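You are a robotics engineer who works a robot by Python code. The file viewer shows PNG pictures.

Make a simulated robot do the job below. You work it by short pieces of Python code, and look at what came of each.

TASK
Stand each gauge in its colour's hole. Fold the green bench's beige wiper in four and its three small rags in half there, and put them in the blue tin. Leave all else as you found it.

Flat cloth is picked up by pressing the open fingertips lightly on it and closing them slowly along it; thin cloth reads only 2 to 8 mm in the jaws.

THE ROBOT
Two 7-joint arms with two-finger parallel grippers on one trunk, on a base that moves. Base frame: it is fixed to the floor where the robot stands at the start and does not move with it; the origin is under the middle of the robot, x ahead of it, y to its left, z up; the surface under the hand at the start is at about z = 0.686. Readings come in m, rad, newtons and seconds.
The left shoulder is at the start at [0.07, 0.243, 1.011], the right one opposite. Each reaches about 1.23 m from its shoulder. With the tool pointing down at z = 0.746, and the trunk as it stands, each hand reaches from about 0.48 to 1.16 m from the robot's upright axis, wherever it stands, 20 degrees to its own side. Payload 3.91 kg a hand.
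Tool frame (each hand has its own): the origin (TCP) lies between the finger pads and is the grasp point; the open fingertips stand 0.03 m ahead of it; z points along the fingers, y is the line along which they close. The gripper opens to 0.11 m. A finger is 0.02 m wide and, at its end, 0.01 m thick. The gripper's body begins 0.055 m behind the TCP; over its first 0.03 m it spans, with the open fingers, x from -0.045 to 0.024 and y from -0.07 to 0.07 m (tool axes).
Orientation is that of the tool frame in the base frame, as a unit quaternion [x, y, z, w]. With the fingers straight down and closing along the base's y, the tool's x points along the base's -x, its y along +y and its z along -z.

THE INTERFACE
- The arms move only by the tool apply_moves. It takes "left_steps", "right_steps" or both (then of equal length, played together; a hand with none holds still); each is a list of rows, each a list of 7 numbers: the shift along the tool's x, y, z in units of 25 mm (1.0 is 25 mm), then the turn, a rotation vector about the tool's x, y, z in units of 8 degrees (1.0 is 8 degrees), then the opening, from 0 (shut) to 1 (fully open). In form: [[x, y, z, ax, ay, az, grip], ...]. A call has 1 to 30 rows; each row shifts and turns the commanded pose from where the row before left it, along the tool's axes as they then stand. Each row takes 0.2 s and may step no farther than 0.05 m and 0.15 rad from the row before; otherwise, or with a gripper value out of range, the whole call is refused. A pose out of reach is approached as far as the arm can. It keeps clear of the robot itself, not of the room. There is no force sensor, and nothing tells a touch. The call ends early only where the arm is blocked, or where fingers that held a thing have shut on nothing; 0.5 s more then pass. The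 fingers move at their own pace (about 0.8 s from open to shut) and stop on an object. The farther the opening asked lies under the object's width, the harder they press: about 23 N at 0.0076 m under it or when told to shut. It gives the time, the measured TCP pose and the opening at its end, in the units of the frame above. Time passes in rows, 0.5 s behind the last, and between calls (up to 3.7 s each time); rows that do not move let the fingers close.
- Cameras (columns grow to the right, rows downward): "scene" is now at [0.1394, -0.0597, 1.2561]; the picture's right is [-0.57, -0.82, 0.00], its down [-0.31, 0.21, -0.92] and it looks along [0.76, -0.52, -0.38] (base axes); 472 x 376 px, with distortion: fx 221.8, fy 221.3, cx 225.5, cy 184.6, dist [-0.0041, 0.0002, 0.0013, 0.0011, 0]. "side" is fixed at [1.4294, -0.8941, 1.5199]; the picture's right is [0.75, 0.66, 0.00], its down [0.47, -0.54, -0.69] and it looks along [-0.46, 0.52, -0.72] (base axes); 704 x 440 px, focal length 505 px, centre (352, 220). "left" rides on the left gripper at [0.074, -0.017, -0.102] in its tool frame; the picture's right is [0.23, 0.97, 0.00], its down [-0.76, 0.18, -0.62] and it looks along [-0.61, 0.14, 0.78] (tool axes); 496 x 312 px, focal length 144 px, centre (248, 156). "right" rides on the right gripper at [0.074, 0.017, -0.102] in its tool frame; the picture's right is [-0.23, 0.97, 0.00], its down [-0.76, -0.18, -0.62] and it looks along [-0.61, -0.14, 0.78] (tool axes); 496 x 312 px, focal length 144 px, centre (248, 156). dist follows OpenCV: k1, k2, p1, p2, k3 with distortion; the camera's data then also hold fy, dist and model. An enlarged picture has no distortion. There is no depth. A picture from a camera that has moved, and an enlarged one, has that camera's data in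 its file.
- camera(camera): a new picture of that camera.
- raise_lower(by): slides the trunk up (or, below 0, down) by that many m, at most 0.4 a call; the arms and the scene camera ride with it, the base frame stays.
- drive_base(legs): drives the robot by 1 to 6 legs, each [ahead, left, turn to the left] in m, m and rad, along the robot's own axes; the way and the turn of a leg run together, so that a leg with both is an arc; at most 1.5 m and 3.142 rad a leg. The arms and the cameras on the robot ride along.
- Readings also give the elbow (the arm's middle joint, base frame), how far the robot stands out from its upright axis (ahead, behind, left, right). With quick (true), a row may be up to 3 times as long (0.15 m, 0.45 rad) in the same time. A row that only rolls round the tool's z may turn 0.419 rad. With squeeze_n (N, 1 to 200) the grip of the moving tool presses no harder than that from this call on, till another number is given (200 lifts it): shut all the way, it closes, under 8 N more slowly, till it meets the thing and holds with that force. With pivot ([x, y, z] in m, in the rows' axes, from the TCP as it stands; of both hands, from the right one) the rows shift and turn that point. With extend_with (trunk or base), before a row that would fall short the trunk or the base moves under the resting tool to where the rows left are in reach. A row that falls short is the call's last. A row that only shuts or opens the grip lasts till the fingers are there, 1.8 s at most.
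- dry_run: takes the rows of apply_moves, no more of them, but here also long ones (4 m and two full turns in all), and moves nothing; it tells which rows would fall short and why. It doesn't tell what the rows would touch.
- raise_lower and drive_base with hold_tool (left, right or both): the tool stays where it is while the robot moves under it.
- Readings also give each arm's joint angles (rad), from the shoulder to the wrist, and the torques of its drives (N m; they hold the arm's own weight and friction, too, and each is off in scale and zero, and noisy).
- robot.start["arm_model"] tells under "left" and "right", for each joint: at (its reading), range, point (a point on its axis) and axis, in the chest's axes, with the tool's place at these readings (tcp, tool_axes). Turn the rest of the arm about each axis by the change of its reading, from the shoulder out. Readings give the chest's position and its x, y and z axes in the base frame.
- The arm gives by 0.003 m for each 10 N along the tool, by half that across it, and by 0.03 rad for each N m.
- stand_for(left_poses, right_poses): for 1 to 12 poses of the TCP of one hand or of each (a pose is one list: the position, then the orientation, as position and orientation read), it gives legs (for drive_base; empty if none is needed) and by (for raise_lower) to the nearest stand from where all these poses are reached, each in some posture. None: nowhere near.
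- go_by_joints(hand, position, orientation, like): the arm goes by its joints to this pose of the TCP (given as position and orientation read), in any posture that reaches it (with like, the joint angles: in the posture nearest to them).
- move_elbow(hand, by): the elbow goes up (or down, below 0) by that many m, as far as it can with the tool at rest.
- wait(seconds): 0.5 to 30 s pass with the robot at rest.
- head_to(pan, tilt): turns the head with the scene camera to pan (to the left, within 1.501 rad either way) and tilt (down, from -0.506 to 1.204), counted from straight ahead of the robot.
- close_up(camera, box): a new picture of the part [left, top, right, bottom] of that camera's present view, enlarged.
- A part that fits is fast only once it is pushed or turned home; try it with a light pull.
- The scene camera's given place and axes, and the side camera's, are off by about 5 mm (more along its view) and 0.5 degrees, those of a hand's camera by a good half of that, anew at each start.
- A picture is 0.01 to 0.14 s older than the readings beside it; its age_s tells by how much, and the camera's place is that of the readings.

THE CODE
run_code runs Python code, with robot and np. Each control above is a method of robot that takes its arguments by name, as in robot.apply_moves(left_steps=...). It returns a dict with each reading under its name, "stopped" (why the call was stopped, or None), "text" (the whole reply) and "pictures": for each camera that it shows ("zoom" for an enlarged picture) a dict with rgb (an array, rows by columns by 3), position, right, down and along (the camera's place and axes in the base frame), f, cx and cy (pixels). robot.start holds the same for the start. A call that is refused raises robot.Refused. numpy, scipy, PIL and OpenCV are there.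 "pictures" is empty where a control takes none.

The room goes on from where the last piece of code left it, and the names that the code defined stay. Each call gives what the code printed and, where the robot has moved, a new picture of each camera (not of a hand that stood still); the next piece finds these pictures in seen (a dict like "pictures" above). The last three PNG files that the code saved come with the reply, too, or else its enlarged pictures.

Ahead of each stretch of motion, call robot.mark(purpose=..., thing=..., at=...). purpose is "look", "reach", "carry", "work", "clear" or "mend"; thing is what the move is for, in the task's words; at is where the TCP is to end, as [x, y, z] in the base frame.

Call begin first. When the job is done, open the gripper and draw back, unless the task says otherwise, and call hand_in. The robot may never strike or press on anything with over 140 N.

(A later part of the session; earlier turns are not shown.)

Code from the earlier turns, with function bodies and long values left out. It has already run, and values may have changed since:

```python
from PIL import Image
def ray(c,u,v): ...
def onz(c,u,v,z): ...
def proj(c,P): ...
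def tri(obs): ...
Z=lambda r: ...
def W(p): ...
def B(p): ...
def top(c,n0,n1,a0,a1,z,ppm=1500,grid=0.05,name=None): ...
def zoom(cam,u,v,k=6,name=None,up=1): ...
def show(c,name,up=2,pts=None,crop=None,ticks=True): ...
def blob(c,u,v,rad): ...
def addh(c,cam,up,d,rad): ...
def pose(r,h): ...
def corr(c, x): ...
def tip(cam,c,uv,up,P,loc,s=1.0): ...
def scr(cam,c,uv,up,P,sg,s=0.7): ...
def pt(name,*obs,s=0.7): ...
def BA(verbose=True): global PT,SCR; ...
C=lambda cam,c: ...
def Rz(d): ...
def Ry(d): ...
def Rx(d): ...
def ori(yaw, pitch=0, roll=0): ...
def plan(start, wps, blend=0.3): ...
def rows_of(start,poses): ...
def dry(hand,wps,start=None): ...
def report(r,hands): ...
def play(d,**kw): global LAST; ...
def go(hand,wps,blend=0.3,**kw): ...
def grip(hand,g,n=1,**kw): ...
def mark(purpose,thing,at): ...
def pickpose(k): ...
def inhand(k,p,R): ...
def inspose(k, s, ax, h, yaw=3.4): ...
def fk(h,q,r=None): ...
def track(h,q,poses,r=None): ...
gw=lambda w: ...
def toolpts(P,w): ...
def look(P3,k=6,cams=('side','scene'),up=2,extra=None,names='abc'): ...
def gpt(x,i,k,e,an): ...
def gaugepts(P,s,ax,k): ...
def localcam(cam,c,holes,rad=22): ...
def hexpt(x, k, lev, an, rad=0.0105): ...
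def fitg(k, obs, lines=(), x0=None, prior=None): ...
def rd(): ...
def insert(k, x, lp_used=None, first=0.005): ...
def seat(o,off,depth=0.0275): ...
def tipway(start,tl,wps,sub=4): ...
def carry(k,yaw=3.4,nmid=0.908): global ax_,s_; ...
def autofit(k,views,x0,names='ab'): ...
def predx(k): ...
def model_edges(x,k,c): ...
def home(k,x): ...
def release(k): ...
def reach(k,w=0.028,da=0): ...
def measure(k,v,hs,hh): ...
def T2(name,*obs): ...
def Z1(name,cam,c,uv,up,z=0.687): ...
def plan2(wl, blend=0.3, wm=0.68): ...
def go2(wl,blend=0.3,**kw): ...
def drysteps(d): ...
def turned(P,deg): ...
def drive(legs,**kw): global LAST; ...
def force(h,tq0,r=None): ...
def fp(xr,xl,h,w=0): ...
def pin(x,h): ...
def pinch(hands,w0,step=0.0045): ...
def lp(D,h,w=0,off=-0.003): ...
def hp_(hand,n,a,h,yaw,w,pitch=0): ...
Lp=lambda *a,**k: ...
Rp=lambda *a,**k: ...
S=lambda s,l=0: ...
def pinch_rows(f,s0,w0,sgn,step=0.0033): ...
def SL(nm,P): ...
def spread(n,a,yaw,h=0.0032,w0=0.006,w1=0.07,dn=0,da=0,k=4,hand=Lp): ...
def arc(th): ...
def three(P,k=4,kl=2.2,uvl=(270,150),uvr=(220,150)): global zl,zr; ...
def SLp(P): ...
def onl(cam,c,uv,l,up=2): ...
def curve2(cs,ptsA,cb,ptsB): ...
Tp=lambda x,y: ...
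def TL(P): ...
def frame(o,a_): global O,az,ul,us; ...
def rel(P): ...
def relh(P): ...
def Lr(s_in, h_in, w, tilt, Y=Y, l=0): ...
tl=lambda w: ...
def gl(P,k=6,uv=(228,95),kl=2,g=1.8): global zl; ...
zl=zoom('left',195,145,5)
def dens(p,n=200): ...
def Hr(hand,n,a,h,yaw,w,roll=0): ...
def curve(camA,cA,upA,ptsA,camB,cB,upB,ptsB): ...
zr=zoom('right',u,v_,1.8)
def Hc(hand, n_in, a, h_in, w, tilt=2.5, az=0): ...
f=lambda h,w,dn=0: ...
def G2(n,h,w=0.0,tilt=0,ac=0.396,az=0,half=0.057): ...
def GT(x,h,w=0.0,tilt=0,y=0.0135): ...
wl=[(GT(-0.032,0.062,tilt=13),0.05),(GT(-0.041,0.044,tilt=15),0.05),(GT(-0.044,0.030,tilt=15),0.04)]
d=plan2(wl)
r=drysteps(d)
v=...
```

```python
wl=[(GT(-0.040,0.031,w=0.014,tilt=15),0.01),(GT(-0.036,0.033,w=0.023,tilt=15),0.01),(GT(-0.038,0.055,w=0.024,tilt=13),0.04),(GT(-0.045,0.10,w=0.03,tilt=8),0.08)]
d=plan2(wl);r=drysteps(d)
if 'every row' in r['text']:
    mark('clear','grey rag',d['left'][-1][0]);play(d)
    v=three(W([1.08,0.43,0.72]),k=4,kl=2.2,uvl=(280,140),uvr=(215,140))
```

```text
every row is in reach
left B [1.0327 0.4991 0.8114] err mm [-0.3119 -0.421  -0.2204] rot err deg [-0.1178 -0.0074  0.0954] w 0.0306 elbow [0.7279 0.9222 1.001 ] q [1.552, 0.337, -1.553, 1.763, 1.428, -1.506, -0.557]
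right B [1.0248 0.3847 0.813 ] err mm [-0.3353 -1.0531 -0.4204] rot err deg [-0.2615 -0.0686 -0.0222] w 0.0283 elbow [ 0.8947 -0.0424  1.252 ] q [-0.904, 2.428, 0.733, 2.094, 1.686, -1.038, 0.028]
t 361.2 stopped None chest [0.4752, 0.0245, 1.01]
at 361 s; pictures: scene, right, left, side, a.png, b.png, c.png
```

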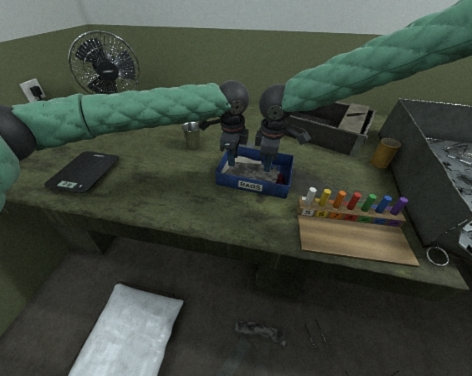

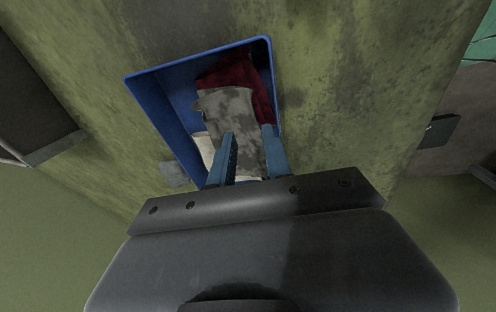

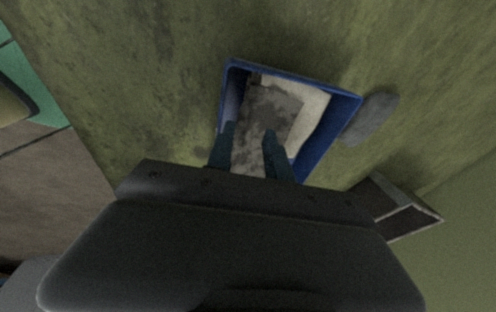

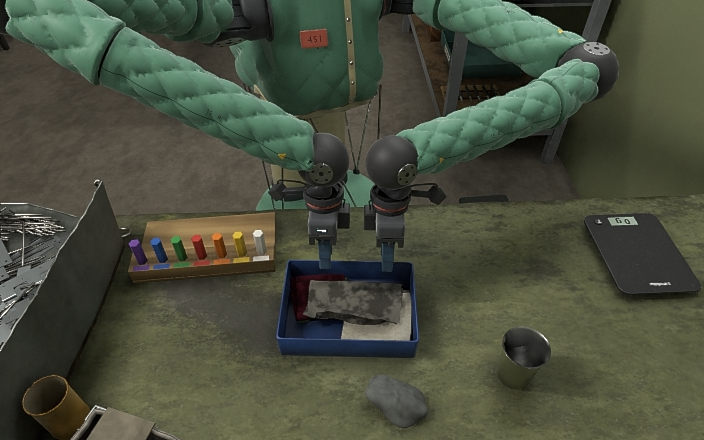

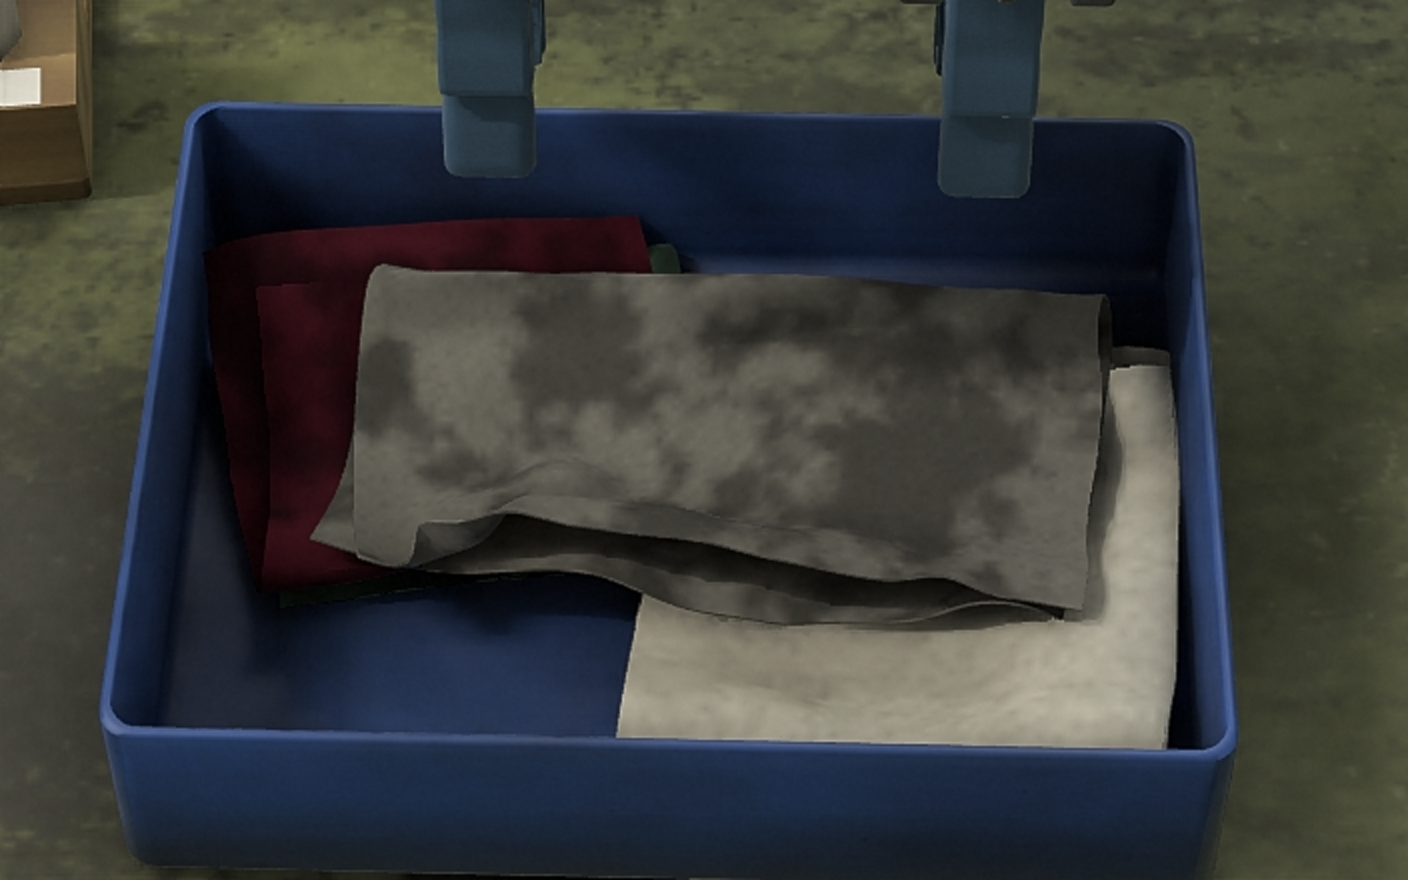

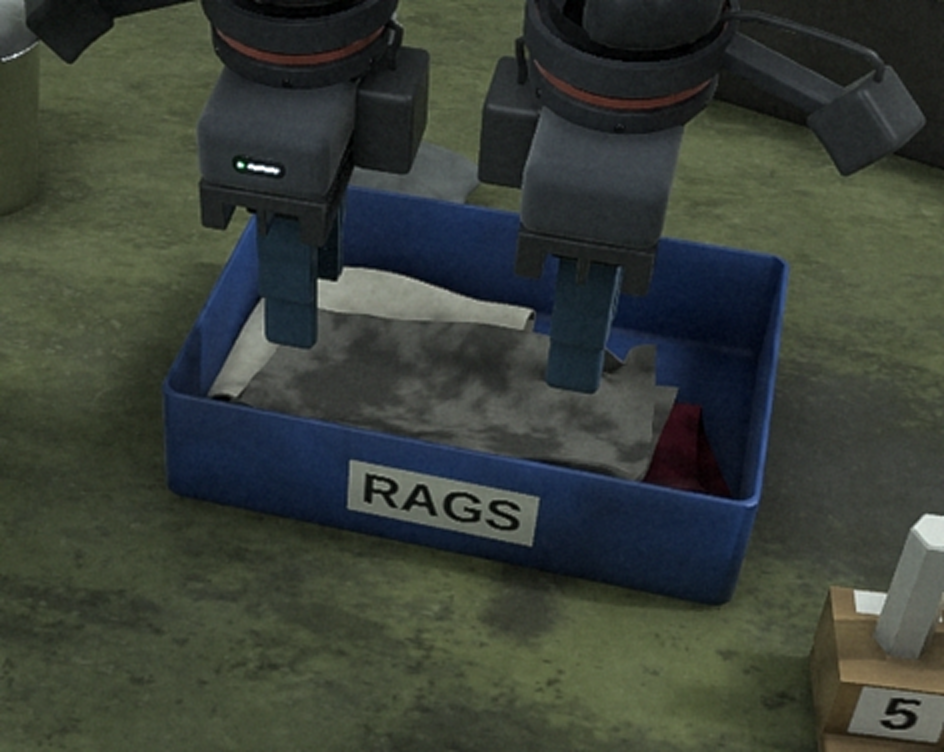

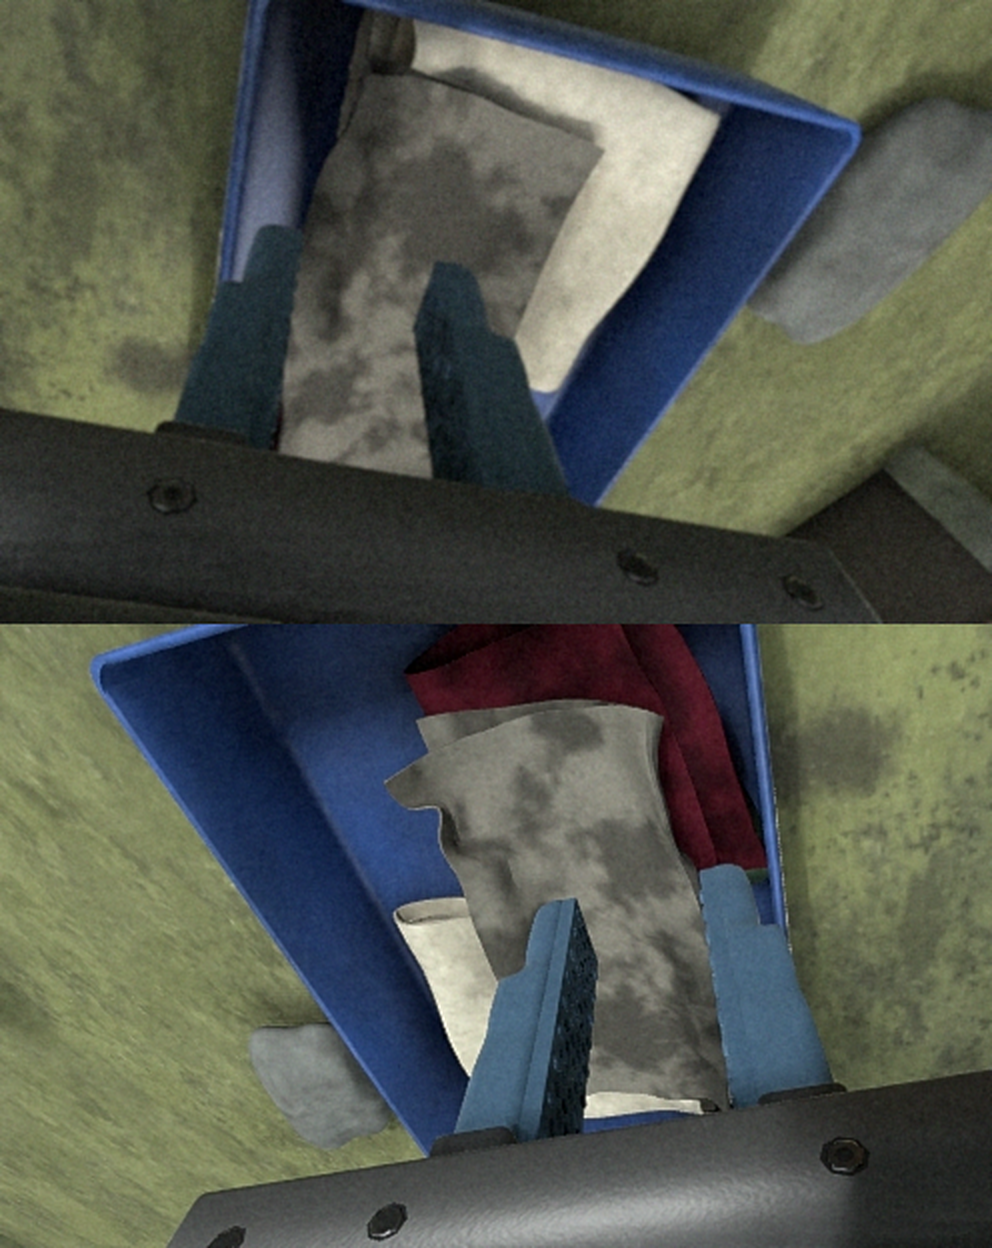

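```python
for nm,obs in [('top-right',[('side',v['side'],(358,556),2),('right',zr,(385,782-624),2),('scene',v['scene'],(655,346),2)]),
 ('low-right',[('side',v['side'],(311,538),2),('right',zr,(416,719-624),2),('scene',v['scene'],(678,386),2)]),
 ('top-left',[('side',v['side'],(1084,608),2),('left',zl,(603,150),2)]),
 ('crease-right',[('side',v['side'],(383,265),2),('right',zr,(662,716-624),2)]),
 ('crease-left',[('side',v['side'],(1103,296),2),('left',zl,(368,74),2)])]:
    P=T2(nm,*obs);print('   tin',TL(P),'h',round(P[2]-0.686,4))
e=curve('side',v['side'],2,[(470,520),(510,513),(580,524),(620,530)],'right',zr,2,[(440,812-624),(440,845-624),(455,870-624),(468,902-624),(485,945-624),(498,978-624)])
```

```text
top-right [1.1137 0.3492 0.7257] 0.6
   tin [ 0.0289 -0.0736] h 0.0397
low-right [1.1004 0.3369 0.7143] 0.1
   tin [ 0.0165 -0.0869] h 0.0283
top-left [1.1272 0.517  0.7129] 0.1
   tin [0.0307 0.0947] h 0.0269
crease-right [1.0236 0.3541 0.7185] 0.8
   tin [-0.0613 -0.075 ] h 0.0325
crease-left [1.0429 0.5311 0.7197] 0.2
   tin [-0.0544  0.1028] h 0.0337
[470. 520.] [444. 227.] [ 0.0193 -0.0487] 0.0412 0.01
[510. 513.] [457. 252.] [ 0.0178 -0.0395] 0.0423 0.02
[580. 524.] [473. 291.] [ 0.0195 -0.0231] 0.0408 0.01
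[620. 530.] [481. 311.] [ 0.0205 -0.0137] 0.0401 0.02
at 361 s; pictures: none, as the robot has not moved
```

```python
wl=[({'left':Lp(0.99,0.54,0.17,-88,0.06),'right':Rp(0.99,0.33,0.17,80,0.06)},0.16),
    ({'left':Lp(0.88,0.64,0.23,-72,0.11),'right':Rp(0.91,0.19,0.24,62,0.11)},0.18)]
d=plan2(wl);r=drysteps(d)
if 'every row' in r['text']:
    mark('clear','blue tin',d['left'][-1][0]);play(d)
    look(W([1.08,0.425,0.71]),k=3.6,cams=('side',),names='a')
    look(W([0.955,0.13,0.74]),k=4,cams=('side','scene'),names='bc')
```

```text
every row is in reach
left B [0.8787 0.6393 0.9445] err mm [-1.2713 -0.6864  0.5   ] rot err deg [ 0.      0.     -0.1511] w 0.1096 elbow [0.5955 1.05   1.064 ] q [1.681, 0.675, -1.435, 2.061, 1.738, -1.707, -0.204]
right B [0.9078 0.1878 0.957 ] err mm [-2.1731 -2.23    1.2   ] rot err deg [ 0.2528 -0.042  -0.0154] w 0.11 elbow [ 0.7242 -0.2823  1.184 ] q [-0.412, 1.915, 0.623, 2.349, 1.918, -1.475, 0.201]
t 364.0 stopped None chest [0.4726, 0.0257, 1.0097]
at 364 s; pictures: scene, right, left, side, a.png, b.png, c.png
```

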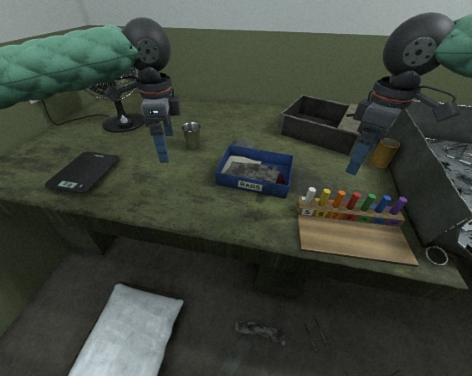

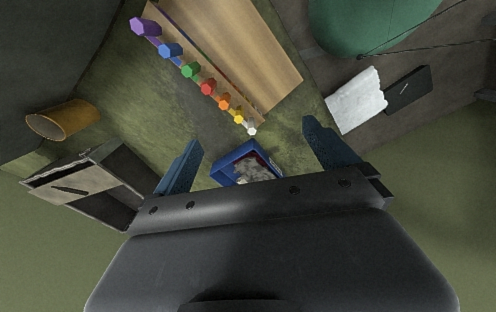

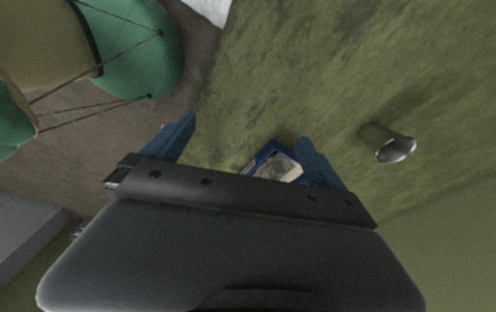

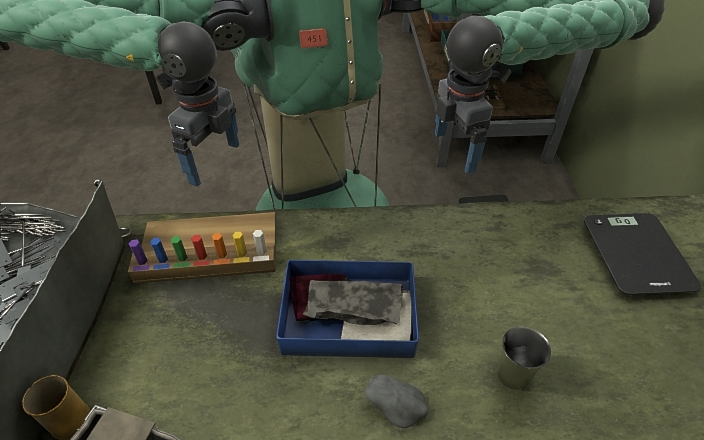

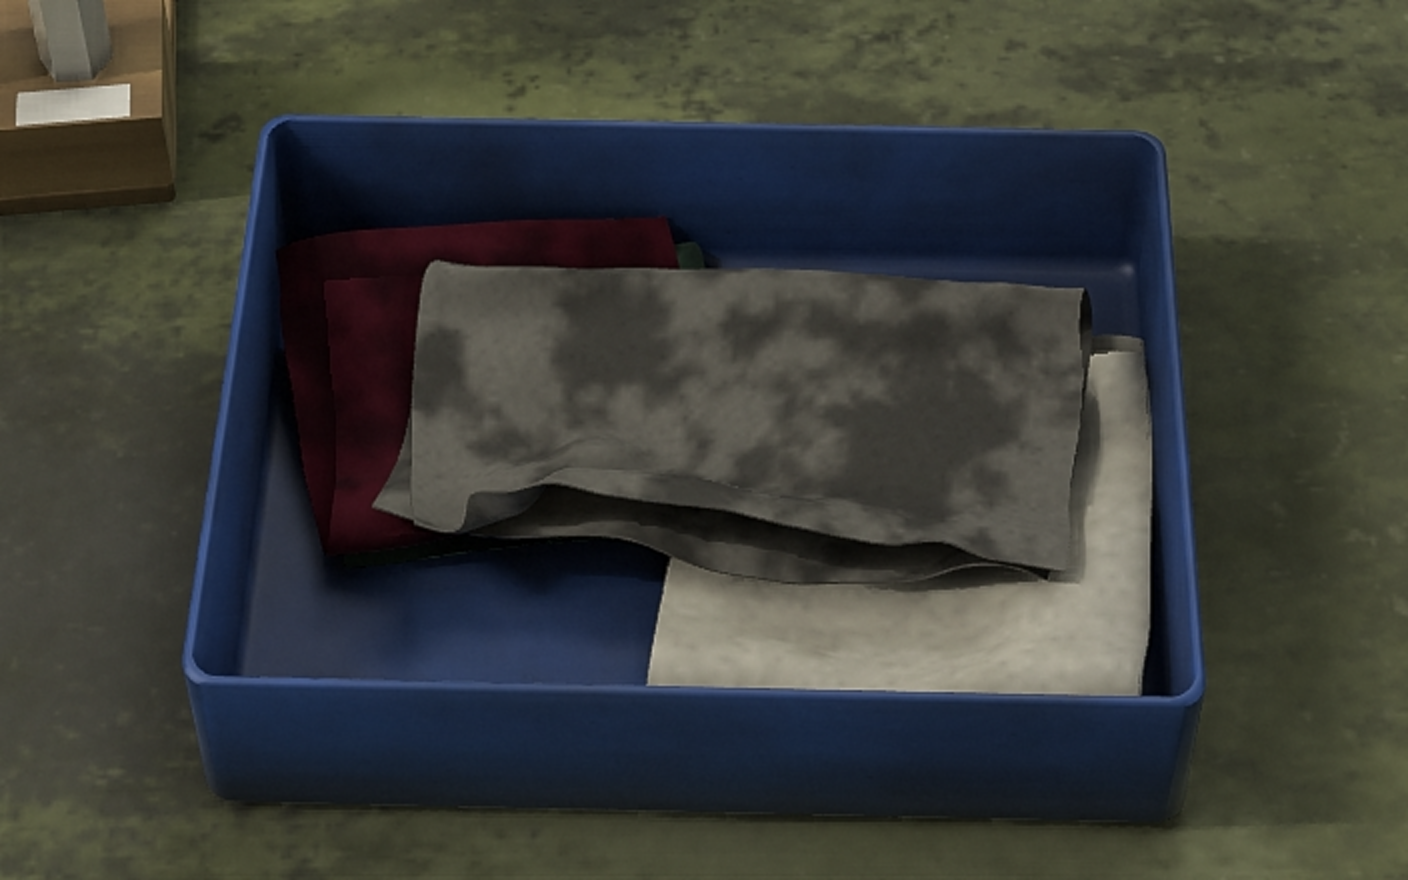

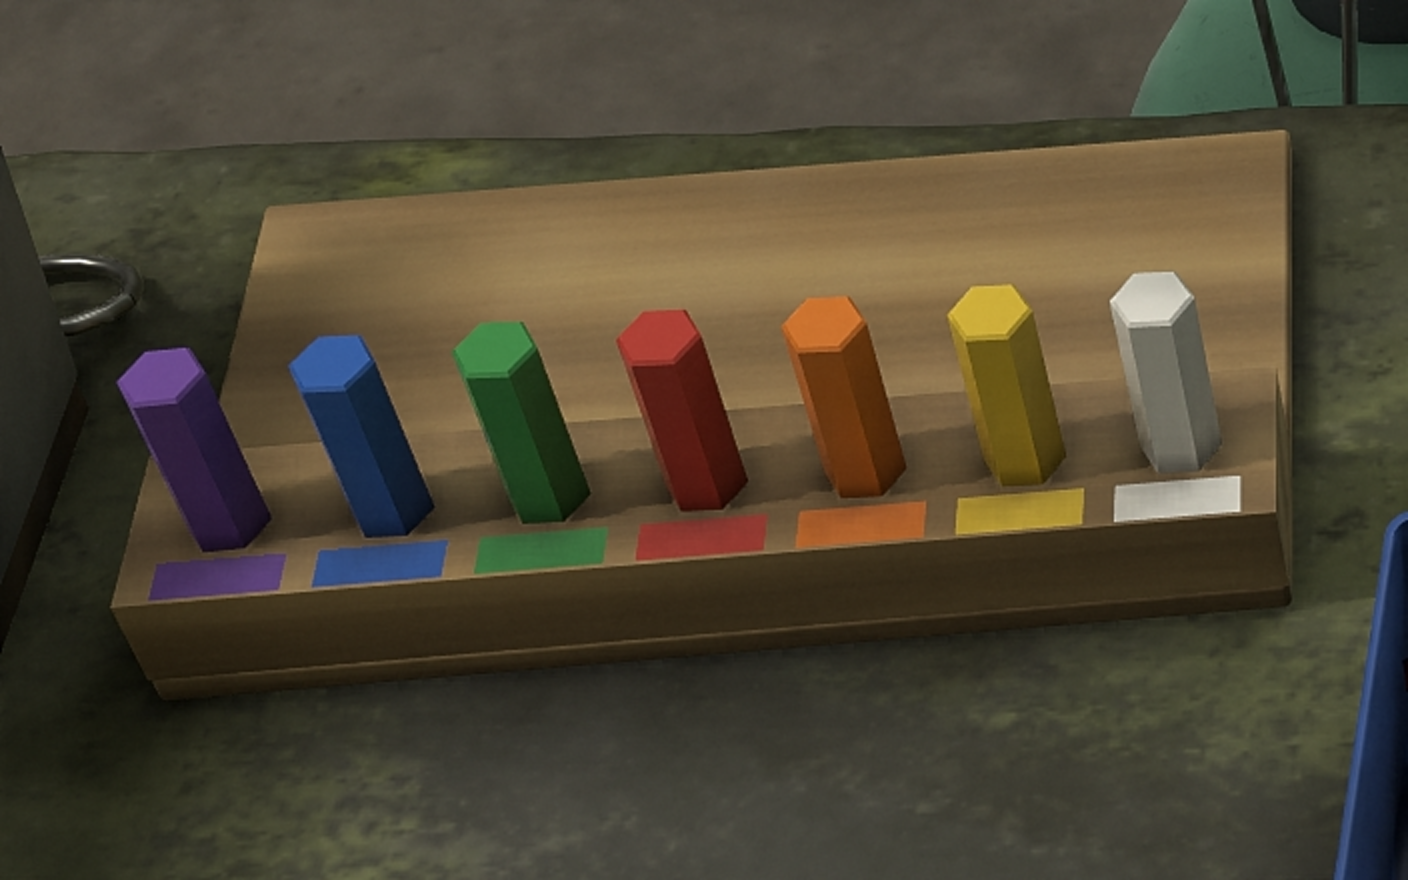

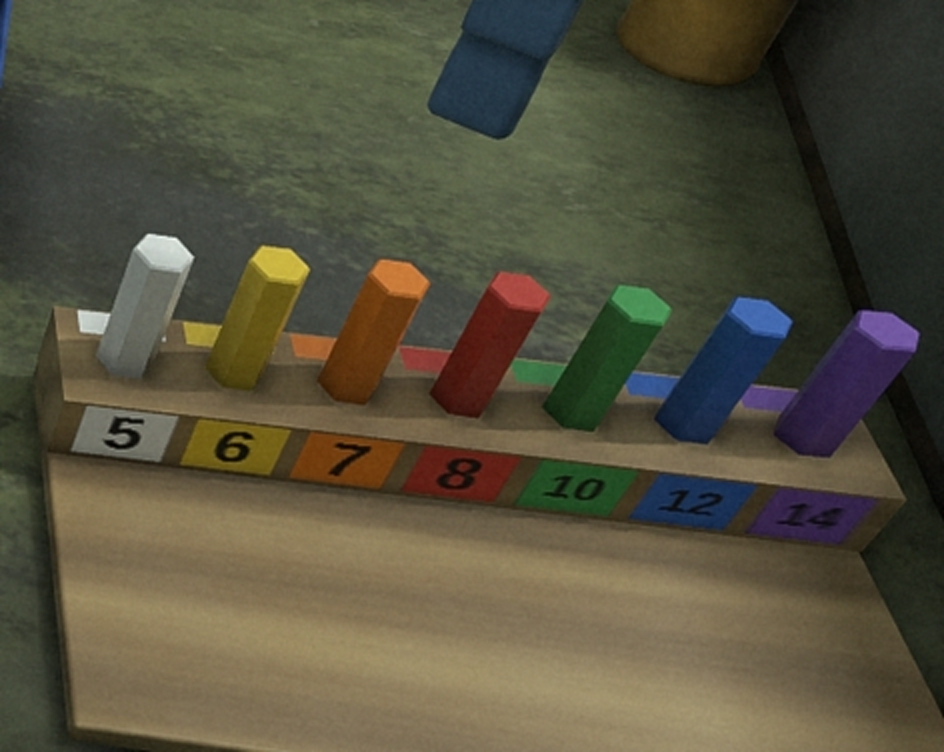

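```python
s0=robot.start['pictures']['side']['rgb'];s1=robot.camera(camera='side')['pictures']['side']['rgb']
Image.fromarray(np.vstack([s0,s1]).astype(np.uint8)).resize((1056,1320),Image.LANCZOS).save('a.png')
Image.fromarray(robot.start['pictures']['scene']['rgb'].astype(np.uint8)).resize((944,752),Image.LANCZOS).save('b.png')
```

```text
at 364 s; pictures: a.png, b.png
```

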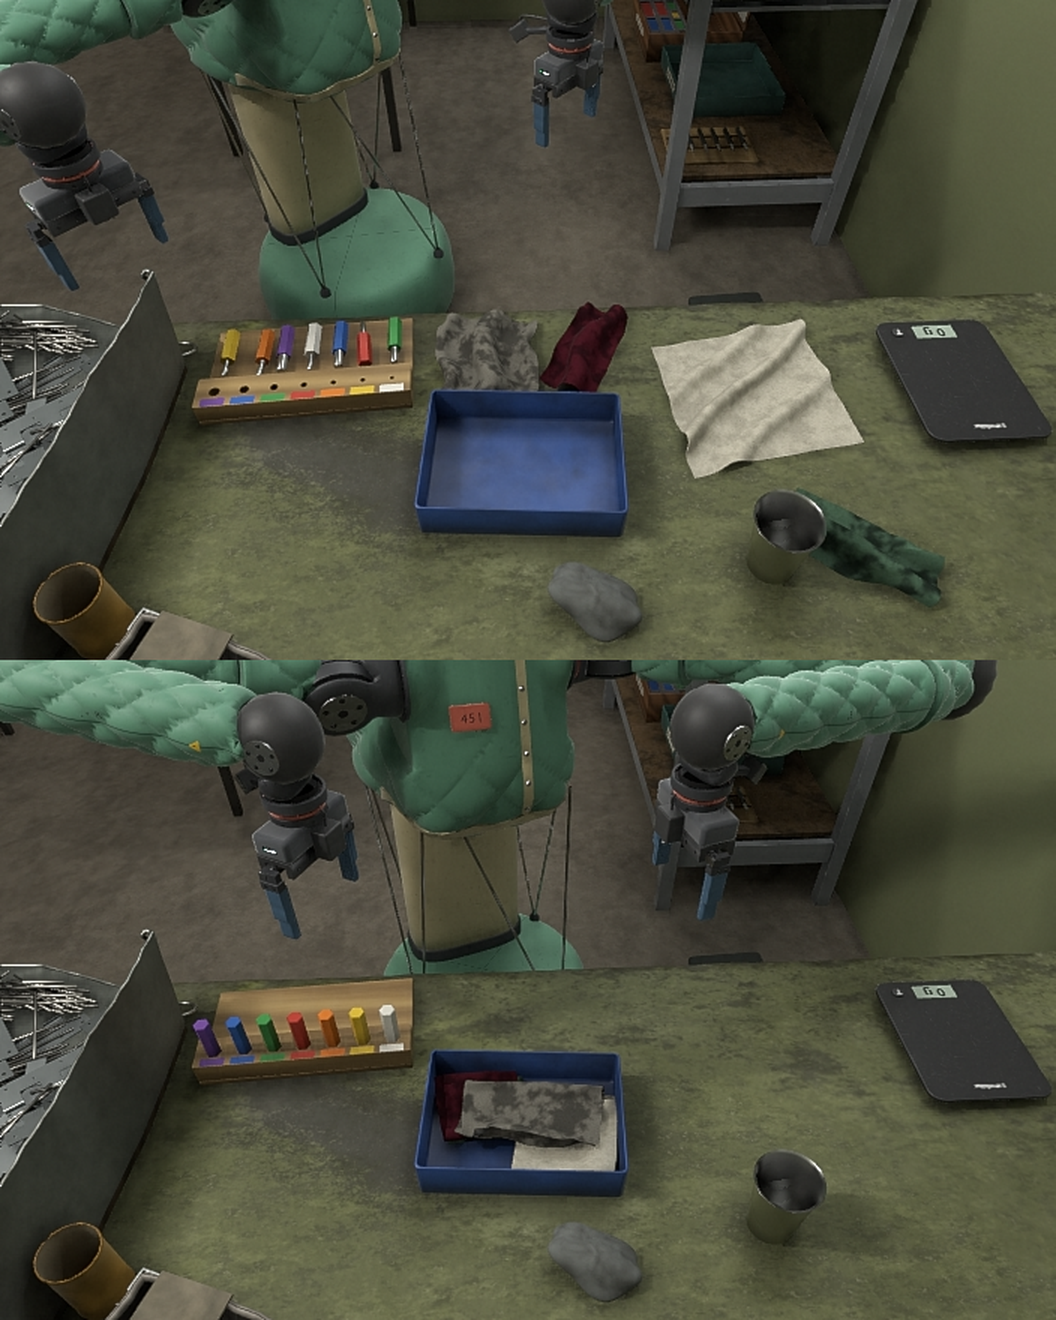

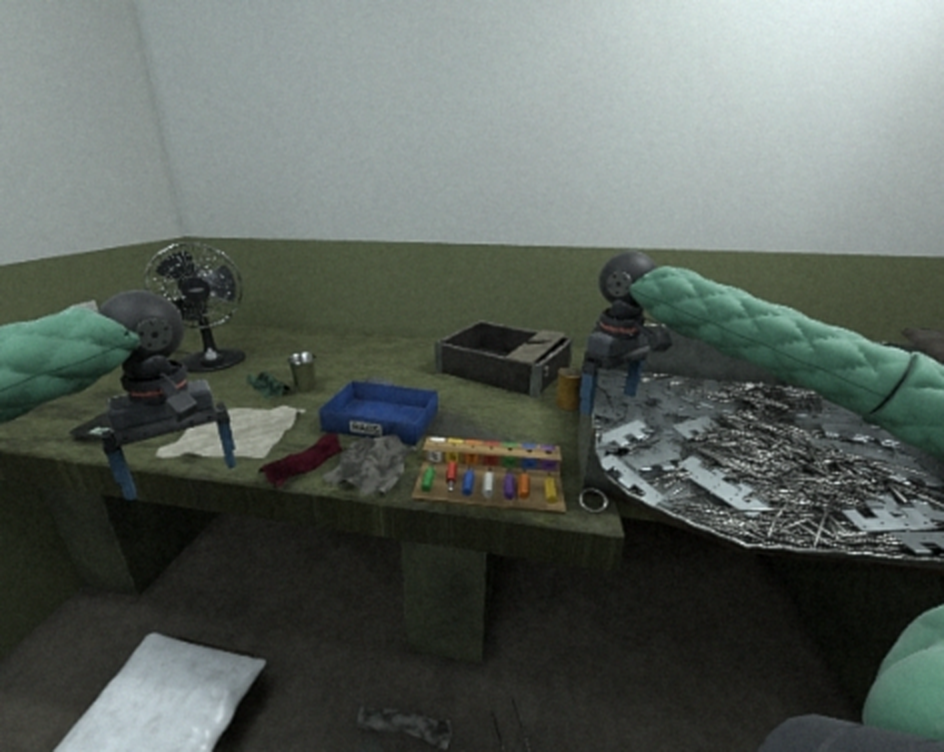

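Request:
hand_in()

```text
Handed in.
```

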